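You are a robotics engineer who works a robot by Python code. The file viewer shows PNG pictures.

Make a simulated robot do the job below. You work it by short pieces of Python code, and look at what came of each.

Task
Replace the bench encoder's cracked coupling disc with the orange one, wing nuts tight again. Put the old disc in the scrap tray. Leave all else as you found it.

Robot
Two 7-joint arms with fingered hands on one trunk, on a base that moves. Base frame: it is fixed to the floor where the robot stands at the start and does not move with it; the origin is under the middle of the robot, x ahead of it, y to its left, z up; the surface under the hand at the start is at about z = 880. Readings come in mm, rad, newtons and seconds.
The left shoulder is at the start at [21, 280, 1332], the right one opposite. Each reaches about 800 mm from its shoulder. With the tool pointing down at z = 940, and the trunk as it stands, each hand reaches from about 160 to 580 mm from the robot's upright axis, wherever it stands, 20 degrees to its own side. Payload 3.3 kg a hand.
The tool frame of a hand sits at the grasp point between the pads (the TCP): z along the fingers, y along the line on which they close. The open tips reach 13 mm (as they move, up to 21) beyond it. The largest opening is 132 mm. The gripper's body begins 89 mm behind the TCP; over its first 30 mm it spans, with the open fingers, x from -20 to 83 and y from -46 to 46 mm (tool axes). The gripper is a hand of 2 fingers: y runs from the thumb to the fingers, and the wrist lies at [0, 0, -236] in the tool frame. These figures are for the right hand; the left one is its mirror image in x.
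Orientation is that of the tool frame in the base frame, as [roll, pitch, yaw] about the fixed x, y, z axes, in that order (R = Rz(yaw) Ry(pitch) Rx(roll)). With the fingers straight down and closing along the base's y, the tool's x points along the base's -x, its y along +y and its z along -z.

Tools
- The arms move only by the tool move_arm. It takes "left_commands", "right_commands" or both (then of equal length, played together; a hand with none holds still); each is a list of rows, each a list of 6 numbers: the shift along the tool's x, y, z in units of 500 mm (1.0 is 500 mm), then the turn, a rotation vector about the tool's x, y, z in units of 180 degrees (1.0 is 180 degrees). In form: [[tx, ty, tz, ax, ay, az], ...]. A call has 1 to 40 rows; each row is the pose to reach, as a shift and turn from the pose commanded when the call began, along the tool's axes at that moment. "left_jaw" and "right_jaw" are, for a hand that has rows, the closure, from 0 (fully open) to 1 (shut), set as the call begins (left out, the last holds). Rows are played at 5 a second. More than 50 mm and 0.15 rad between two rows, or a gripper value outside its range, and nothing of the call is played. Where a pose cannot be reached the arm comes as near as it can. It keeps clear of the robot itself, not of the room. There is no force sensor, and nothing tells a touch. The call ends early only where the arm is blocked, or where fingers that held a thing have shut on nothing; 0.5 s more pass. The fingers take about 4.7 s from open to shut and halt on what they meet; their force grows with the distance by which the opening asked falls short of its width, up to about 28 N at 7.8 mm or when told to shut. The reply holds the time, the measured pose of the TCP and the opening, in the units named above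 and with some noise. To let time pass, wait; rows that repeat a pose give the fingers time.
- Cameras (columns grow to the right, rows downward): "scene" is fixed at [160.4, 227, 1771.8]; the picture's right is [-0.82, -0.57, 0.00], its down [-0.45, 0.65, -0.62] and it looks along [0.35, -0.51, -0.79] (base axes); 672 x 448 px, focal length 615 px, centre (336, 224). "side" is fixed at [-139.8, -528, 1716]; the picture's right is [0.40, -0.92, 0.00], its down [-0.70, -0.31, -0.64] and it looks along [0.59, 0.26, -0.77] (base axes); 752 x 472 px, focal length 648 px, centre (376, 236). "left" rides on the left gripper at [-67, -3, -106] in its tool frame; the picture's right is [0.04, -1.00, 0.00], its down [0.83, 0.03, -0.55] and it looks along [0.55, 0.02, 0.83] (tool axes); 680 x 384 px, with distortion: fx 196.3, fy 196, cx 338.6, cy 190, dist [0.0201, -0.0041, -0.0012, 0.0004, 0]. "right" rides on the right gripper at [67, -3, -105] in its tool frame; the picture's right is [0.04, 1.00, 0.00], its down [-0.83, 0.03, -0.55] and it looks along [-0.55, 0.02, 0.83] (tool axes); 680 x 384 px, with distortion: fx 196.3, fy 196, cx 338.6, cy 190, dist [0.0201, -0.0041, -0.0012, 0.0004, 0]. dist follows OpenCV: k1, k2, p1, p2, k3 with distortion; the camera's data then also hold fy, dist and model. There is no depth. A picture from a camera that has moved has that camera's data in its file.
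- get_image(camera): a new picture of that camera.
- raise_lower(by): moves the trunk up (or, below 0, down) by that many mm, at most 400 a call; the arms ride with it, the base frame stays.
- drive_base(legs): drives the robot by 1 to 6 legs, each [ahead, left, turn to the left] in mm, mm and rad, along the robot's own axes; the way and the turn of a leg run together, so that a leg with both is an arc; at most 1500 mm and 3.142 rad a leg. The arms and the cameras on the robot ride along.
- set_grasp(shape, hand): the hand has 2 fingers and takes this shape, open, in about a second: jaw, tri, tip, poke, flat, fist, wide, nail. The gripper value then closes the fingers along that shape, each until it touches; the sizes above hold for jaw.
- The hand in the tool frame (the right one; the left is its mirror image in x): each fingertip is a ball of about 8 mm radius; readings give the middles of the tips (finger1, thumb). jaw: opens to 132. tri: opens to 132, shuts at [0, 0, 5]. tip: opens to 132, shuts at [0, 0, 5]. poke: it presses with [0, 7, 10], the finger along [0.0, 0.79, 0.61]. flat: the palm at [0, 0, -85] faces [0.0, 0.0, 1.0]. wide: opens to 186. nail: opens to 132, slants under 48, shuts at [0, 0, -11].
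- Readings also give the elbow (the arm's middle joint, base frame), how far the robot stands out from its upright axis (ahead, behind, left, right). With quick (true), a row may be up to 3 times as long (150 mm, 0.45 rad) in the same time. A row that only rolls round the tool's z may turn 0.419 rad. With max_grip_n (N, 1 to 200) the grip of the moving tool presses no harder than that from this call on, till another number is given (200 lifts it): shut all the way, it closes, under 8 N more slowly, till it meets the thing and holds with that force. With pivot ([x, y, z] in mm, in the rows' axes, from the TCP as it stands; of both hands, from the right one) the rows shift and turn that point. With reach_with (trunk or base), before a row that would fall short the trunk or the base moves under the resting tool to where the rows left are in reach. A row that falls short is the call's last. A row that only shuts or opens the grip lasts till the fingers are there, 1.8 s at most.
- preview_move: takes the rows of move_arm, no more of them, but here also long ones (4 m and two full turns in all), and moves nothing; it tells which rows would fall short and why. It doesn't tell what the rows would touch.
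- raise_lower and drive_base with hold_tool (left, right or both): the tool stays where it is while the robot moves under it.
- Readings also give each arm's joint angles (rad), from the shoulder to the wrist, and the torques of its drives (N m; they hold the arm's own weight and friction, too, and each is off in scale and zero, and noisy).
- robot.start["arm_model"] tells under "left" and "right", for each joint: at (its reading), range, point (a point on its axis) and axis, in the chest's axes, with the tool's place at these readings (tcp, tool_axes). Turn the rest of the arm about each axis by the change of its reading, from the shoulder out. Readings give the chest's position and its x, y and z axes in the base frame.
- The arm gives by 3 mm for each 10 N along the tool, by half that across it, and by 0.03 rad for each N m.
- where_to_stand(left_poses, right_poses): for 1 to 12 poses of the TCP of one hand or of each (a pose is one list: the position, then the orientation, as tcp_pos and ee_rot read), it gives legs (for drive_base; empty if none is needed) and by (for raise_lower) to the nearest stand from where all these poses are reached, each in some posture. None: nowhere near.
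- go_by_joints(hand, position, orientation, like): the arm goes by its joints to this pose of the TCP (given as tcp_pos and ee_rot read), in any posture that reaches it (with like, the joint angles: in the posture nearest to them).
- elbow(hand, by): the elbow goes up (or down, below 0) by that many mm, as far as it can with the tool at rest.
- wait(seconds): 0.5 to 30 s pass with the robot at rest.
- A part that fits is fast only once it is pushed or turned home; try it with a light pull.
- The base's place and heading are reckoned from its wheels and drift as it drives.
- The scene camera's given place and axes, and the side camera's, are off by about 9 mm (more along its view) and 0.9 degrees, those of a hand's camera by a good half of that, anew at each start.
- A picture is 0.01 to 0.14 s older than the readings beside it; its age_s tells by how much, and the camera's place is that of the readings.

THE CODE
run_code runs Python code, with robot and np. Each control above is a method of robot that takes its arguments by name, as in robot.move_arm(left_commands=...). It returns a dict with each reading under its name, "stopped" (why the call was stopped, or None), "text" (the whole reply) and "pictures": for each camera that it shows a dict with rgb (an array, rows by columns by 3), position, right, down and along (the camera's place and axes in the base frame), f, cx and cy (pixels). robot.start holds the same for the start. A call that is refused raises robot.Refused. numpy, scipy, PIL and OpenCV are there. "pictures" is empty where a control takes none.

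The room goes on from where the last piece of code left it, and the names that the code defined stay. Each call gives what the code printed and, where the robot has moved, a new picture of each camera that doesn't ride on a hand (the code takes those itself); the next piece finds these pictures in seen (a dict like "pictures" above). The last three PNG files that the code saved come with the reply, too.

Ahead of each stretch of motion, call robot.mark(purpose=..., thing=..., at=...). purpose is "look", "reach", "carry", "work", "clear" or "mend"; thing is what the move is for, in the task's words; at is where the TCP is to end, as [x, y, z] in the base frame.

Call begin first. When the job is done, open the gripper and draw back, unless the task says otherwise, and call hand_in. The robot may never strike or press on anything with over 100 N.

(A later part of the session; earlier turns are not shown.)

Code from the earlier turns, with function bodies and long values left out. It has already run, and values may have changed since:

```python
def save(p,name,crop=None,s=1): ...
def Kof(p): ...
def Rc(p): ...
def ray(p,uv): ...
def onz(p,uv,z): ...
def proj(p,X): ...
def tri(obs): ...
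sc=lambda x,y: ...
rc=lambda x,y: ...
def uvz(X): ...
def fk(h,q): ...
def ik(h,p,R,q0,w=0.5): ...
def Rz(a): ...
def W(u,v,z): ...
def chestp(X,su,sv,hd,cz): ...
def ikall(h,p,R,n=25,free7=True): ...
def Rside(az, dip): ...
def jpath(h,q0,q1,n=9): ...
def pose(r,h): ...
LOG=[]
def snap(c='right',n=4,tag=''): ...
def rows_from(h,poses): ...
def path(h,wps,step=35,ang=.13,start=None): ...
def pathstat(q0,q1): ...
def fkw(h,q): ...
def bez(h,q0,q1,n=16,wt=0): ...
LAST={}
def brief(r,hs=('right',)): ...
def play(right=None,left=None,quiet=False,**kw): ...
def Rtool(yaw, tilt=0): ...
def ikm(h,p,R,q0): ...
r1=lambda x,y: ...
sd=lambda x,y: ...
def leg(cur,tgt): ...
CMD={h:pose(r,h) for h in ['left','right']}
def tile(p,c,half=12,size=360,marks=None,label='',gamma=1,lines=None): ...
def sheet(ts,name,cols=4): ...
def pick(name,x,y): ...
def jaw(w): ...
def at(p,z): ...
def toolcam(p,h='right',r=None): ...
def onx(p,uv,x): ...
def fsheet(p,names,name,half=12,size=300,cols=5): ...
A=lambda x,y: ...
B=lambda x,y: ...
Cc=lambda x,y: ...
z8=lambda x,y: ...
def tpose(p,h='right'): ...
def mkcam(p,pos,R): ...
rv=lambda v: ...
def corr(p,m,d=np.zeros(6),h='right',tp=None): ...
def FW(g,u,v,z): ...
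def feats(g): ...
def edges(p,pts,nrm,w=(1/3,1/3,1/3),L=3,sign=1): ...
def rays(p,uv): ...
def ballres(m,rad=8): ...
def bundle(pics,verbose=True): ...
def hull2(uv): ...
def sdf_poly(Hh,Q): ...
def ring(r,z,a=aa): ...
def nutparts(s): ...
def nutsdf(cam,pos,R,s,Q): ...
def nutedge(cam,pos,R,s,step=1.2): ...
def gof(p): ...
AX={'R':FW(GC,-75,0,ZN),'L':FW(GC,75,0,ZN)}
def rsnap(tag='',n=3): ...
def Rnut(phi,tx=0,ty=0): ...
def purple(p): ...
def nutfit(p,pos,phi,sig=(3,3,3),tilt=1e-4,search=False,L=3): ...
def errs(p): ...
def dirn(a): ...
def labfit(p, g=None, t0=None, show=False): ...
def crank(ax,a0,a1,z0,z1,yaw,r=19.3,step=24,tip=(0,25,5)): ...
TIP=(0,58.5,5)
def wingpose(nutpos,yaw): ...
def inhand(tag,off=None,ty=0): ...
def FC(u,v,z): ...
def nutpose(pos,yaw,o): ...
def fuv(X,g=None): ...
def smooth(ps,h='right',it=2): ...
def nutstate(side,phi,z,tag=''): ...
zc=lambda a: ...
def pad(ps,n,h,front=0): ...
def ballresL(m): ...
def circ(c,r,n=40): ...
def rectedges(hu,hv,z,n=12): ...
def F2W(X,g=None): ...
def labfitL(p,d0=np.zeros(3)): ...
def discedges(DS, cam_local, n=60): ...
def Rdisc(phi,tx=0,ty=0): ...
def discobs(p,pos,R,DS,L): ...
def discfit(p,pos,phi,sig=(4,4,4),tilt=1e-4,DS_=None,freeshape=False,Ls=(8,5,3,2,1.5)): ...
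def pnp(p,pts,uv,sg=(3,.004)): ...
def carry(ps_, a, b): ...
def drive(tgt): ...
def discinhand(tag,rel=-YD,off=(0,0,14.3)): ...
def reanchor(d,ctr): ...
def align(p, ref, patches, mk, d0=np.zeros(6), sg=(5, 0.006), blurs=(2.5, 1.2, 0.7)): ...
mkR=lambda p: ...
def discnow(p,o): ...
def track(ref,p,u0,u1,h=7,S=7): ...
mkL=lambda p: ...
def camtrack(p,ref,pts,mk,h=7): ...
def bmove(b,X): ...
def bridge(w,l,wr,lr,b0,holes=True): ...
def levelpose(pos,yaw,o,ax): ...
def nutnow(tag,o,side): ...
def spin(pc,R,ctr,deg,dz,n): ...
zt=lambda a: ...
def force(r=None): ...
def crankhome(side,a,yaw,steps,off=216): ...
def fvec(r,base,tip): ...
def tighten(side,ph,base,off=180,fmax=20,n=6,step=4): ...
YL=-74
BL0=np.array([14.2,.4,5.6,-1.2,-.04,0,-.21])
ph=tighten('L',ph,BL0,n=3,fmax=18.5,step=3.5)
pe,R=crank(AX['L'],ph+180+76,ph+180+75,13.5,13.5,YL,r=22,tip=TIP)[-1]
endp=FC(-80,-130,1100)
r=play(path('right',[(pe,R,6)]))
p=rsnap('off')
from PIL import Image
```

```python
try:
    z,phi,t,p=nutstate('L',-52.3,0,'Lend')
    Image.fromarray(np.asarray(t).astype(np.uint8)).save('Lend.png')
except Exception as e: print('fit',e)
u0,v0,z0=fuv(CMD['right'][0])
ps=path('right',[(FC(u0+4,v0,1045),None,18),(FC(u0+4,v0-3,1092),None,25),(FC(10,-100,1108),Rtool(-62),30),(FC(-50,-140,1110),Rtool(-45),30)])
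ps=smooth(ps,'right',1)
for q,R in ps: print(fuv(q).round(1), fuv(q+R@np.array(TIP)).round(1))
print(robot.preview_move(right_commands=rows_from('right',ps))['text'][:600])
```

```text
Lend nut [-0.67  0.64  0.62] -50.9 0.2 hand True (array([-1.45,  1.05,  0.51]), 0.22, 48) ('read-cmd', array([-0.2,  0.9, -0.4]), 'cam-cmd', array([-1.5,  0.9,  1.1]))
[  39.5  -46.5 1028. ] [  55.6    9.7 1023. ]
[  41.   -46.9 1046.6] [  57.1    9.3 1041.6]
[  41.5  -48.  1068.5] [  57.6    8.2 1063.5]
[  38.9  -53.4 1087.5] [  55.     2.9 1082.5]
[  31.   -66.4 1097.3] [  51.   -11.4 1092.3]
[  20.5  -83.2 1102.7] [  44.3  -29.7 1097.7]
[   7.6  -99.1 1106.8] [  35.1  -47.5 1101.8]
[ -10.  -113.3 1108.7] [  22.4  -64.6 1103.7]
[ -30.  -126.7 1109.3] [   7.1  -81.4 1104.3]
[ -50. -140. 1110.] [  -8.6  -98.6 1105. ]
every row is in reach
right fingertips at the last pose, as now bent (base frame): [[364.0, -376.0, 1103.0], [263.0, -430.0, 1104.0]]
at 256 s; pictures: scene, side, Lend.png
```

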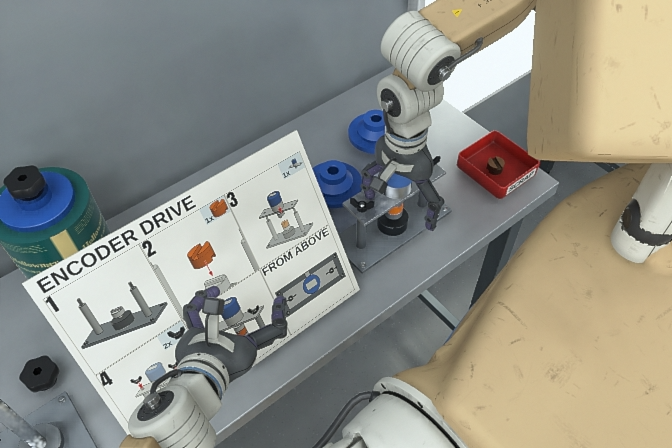

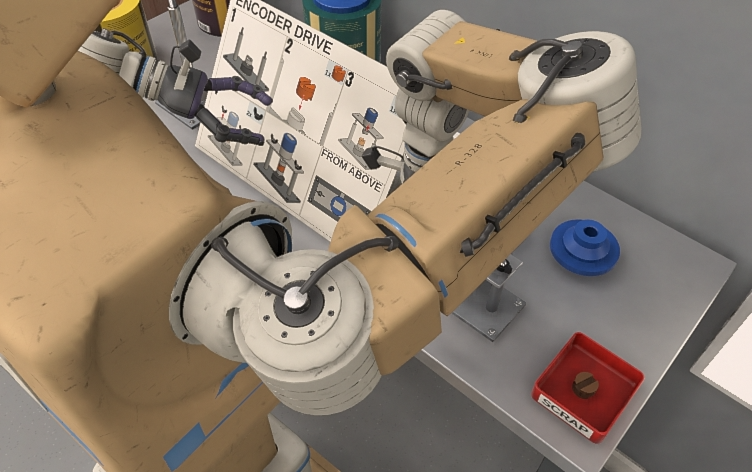

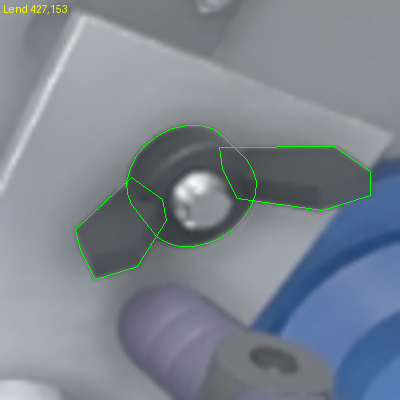

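```python
robot.mark(purpose='clear',thing='left wing nut',at=[float(x) for x in ps[-1][0]])
r=play(ps,right_jaw=0)
pr=robot.get_image(camera='right')['pictures']['right']
Image.fromarray(pr['rgb']).resize((1360,768),Image.LANCZOS).save('endr.png')
sc=np.mean([robot.get_image(camera='scene')['pictures']['scene']['rgb'].astype(float) for _ in range(3)],0).astype(np.uint8)
Image.fromarray(sc).crop((300,90,560,290)).resize((1300,1000),Image.LANCZOS).save('ends.png')
st=robot.start['pictures']
print(st.keys())
a=Image.new('RGB',(672+752,472))
a.paste(Image.fromarray(st['scene']['rgb']),(0,0));a.paste(Image.fromarray(st['side']['rgb']),(672,0));a.save('start.png')
```

```text
t 258.8 stopped None
  right [313.3, -403.0, 1110.0] [-3.141, 0.003, 2.066] w 132.1 [[0.0, 74.9, 4.3], [-0.4, -74.6, 5.6]] 
   q [2.201, 0.599, -1.916, 2.41, -1.208, 0.354, 2.613] tq [9.81, -1.8, 4.34, -2.04, -0.16, 0.12, -0.23]
dict_keys(['scene', 'right', 'left', 'side'])
at 259 s; pictures: scene, side, endr.png, ends.png, start.png
```

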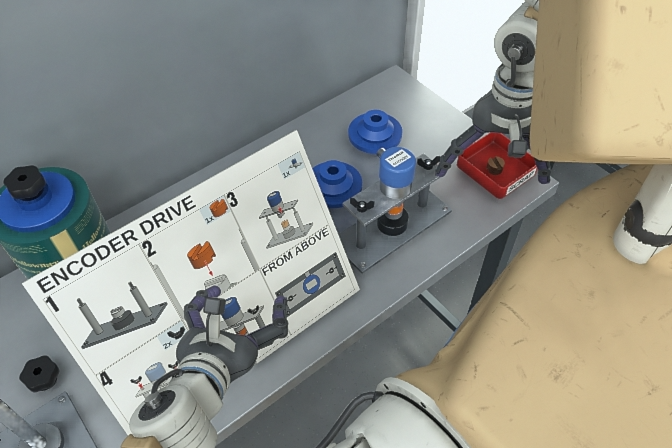

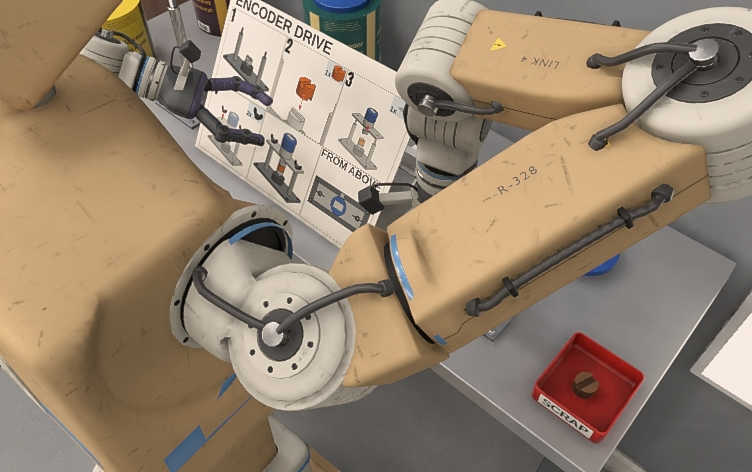

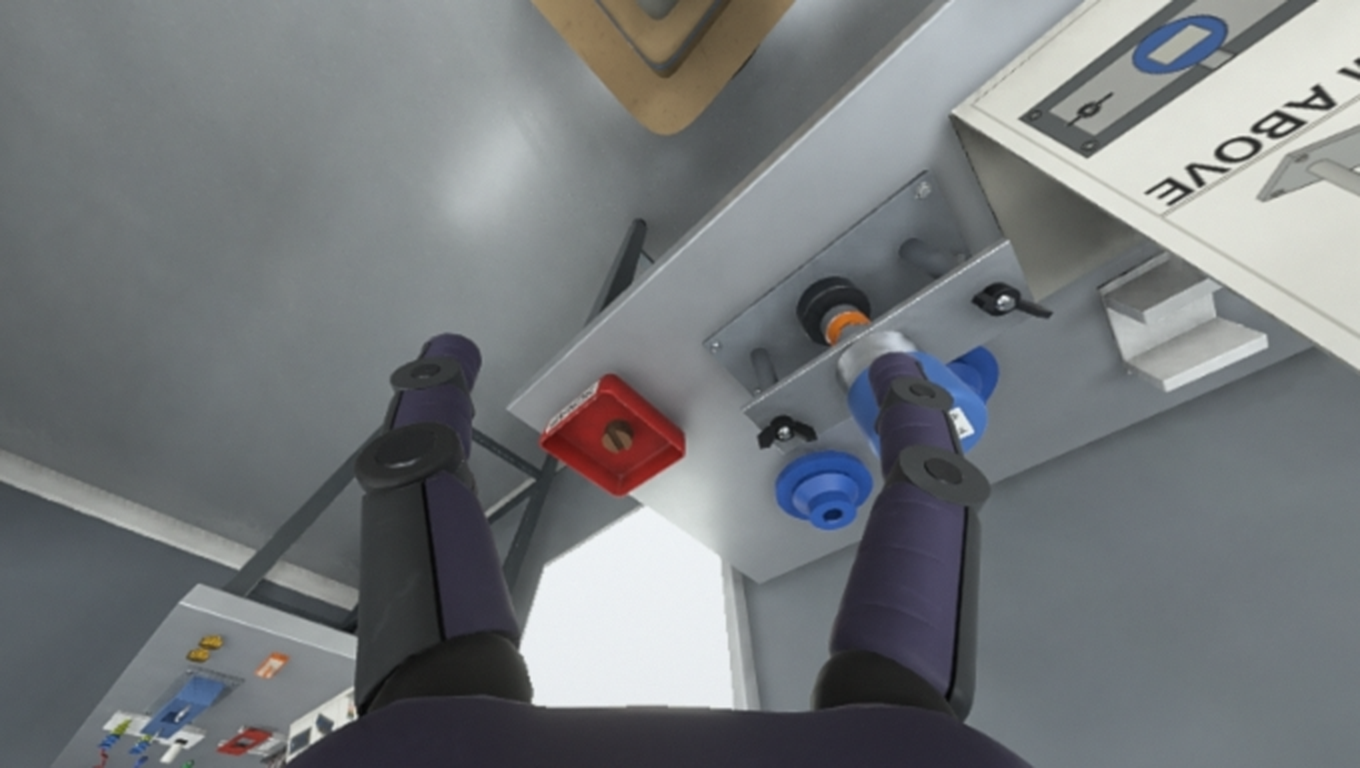

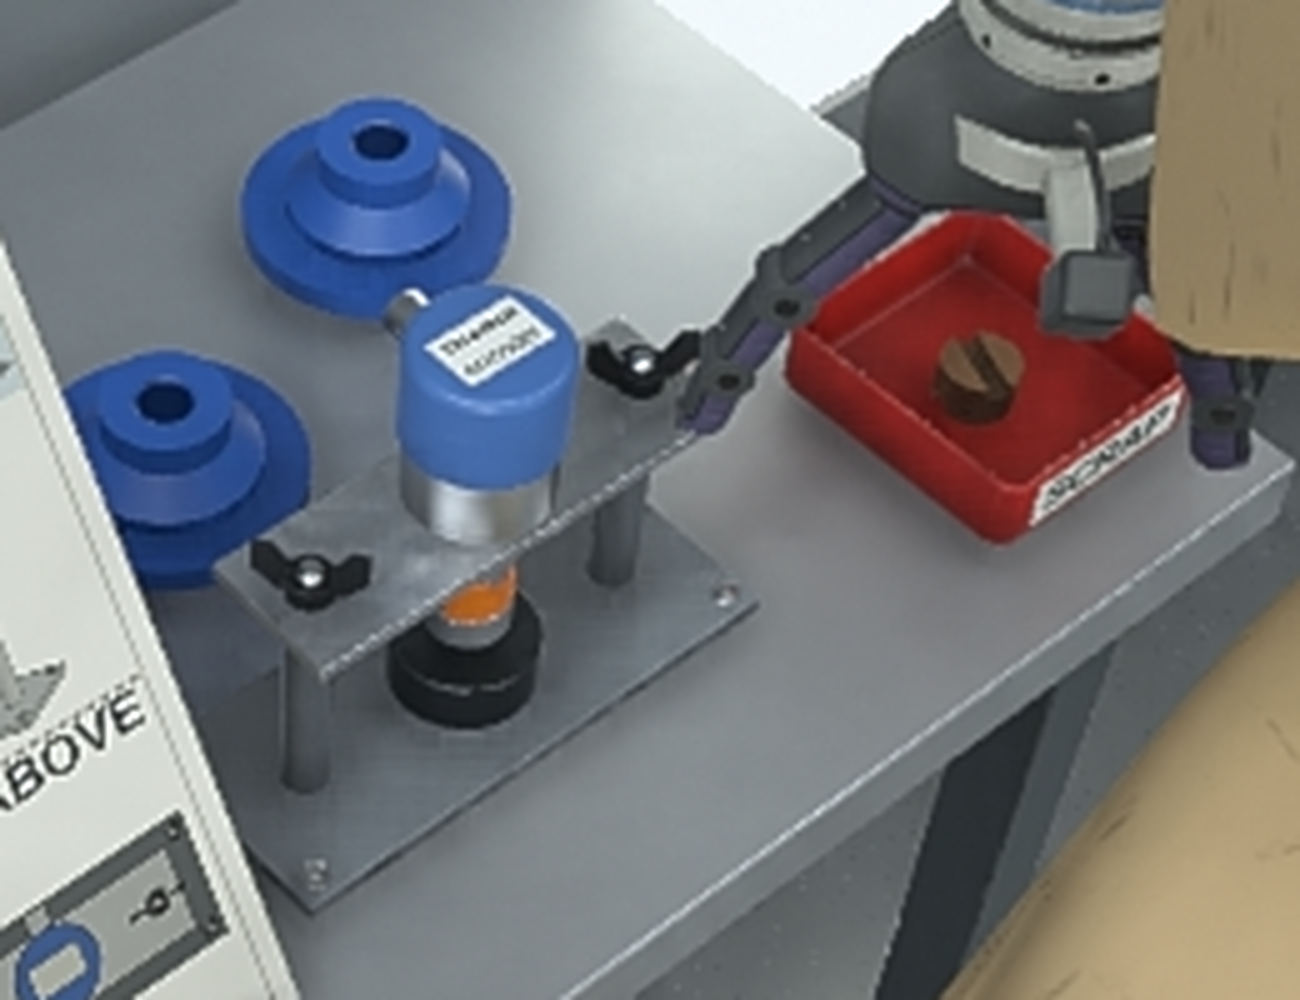

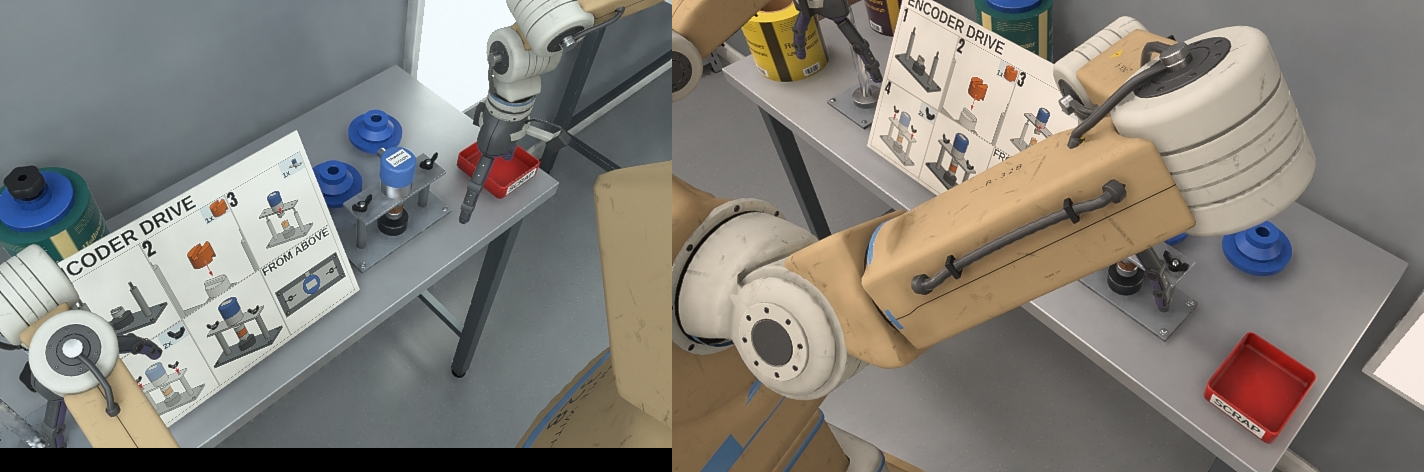

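```python
box=(325,130,465,280)
A=Image.fromarray(st['scene']['rgb']).crop(box).resize((700,750),Image.LANCZOS)
B=Image.fromarray(sc).crop(box).resize((700,750),Image.LANCZOS)
a=Image.new('RGB',(1400,750));a.paste(A,(0,0));a.paste(B,(700,0));a.save('cmp.png')
pl=robot.get_image(camera='left')['pictures']['left']
Image.fromarray(pl['rgb']).resize((1360,768),Image.LANCZOS).save('endl.png')
```

```text
at 259 s; pictures: cmp.png, endl.png
```

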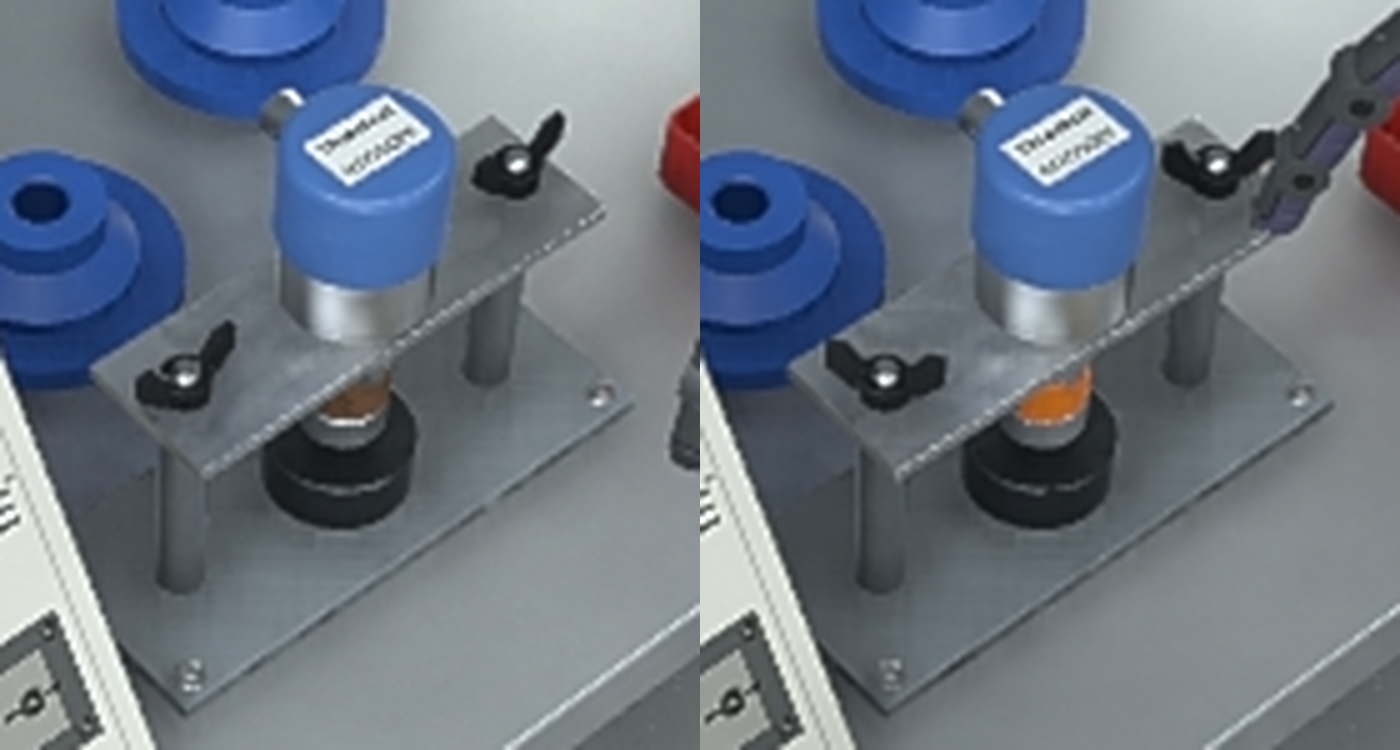

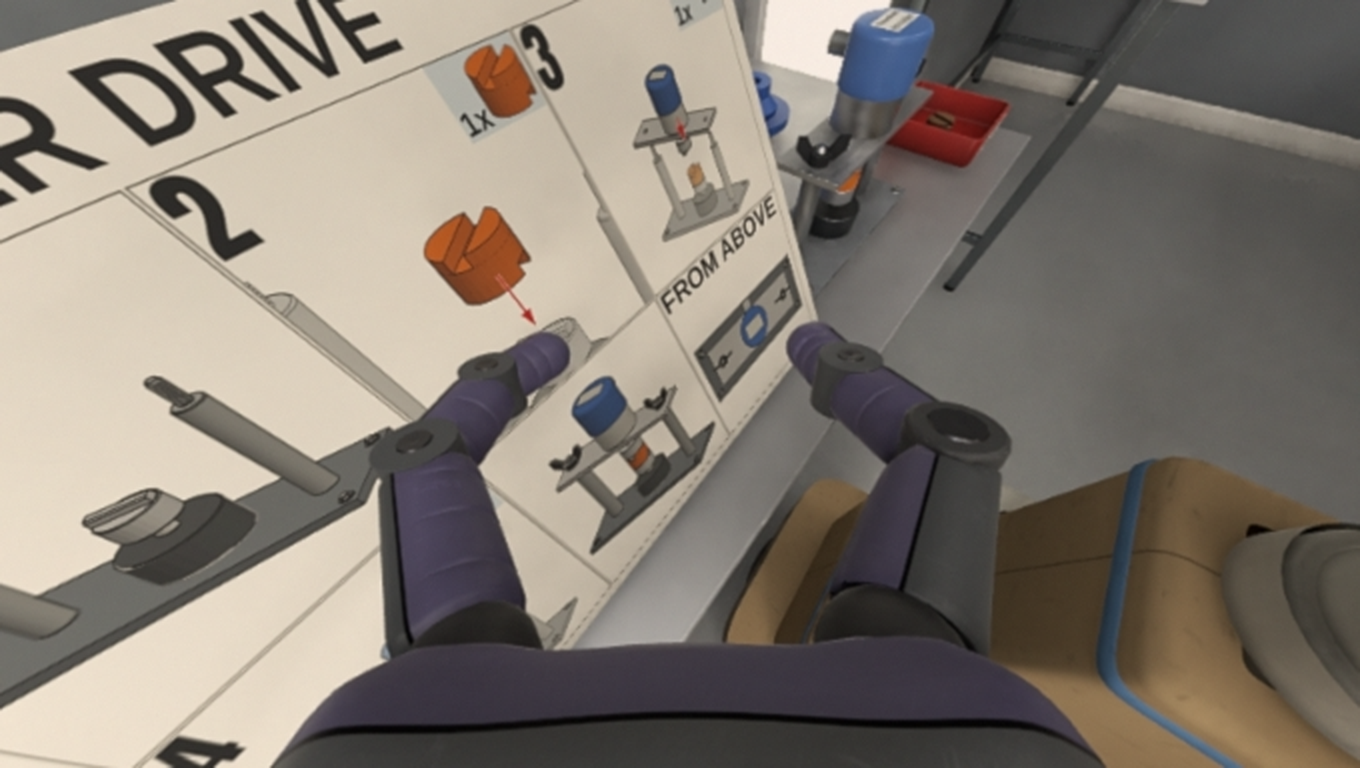

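Request:
hand_in()

```text
Handed in.
```

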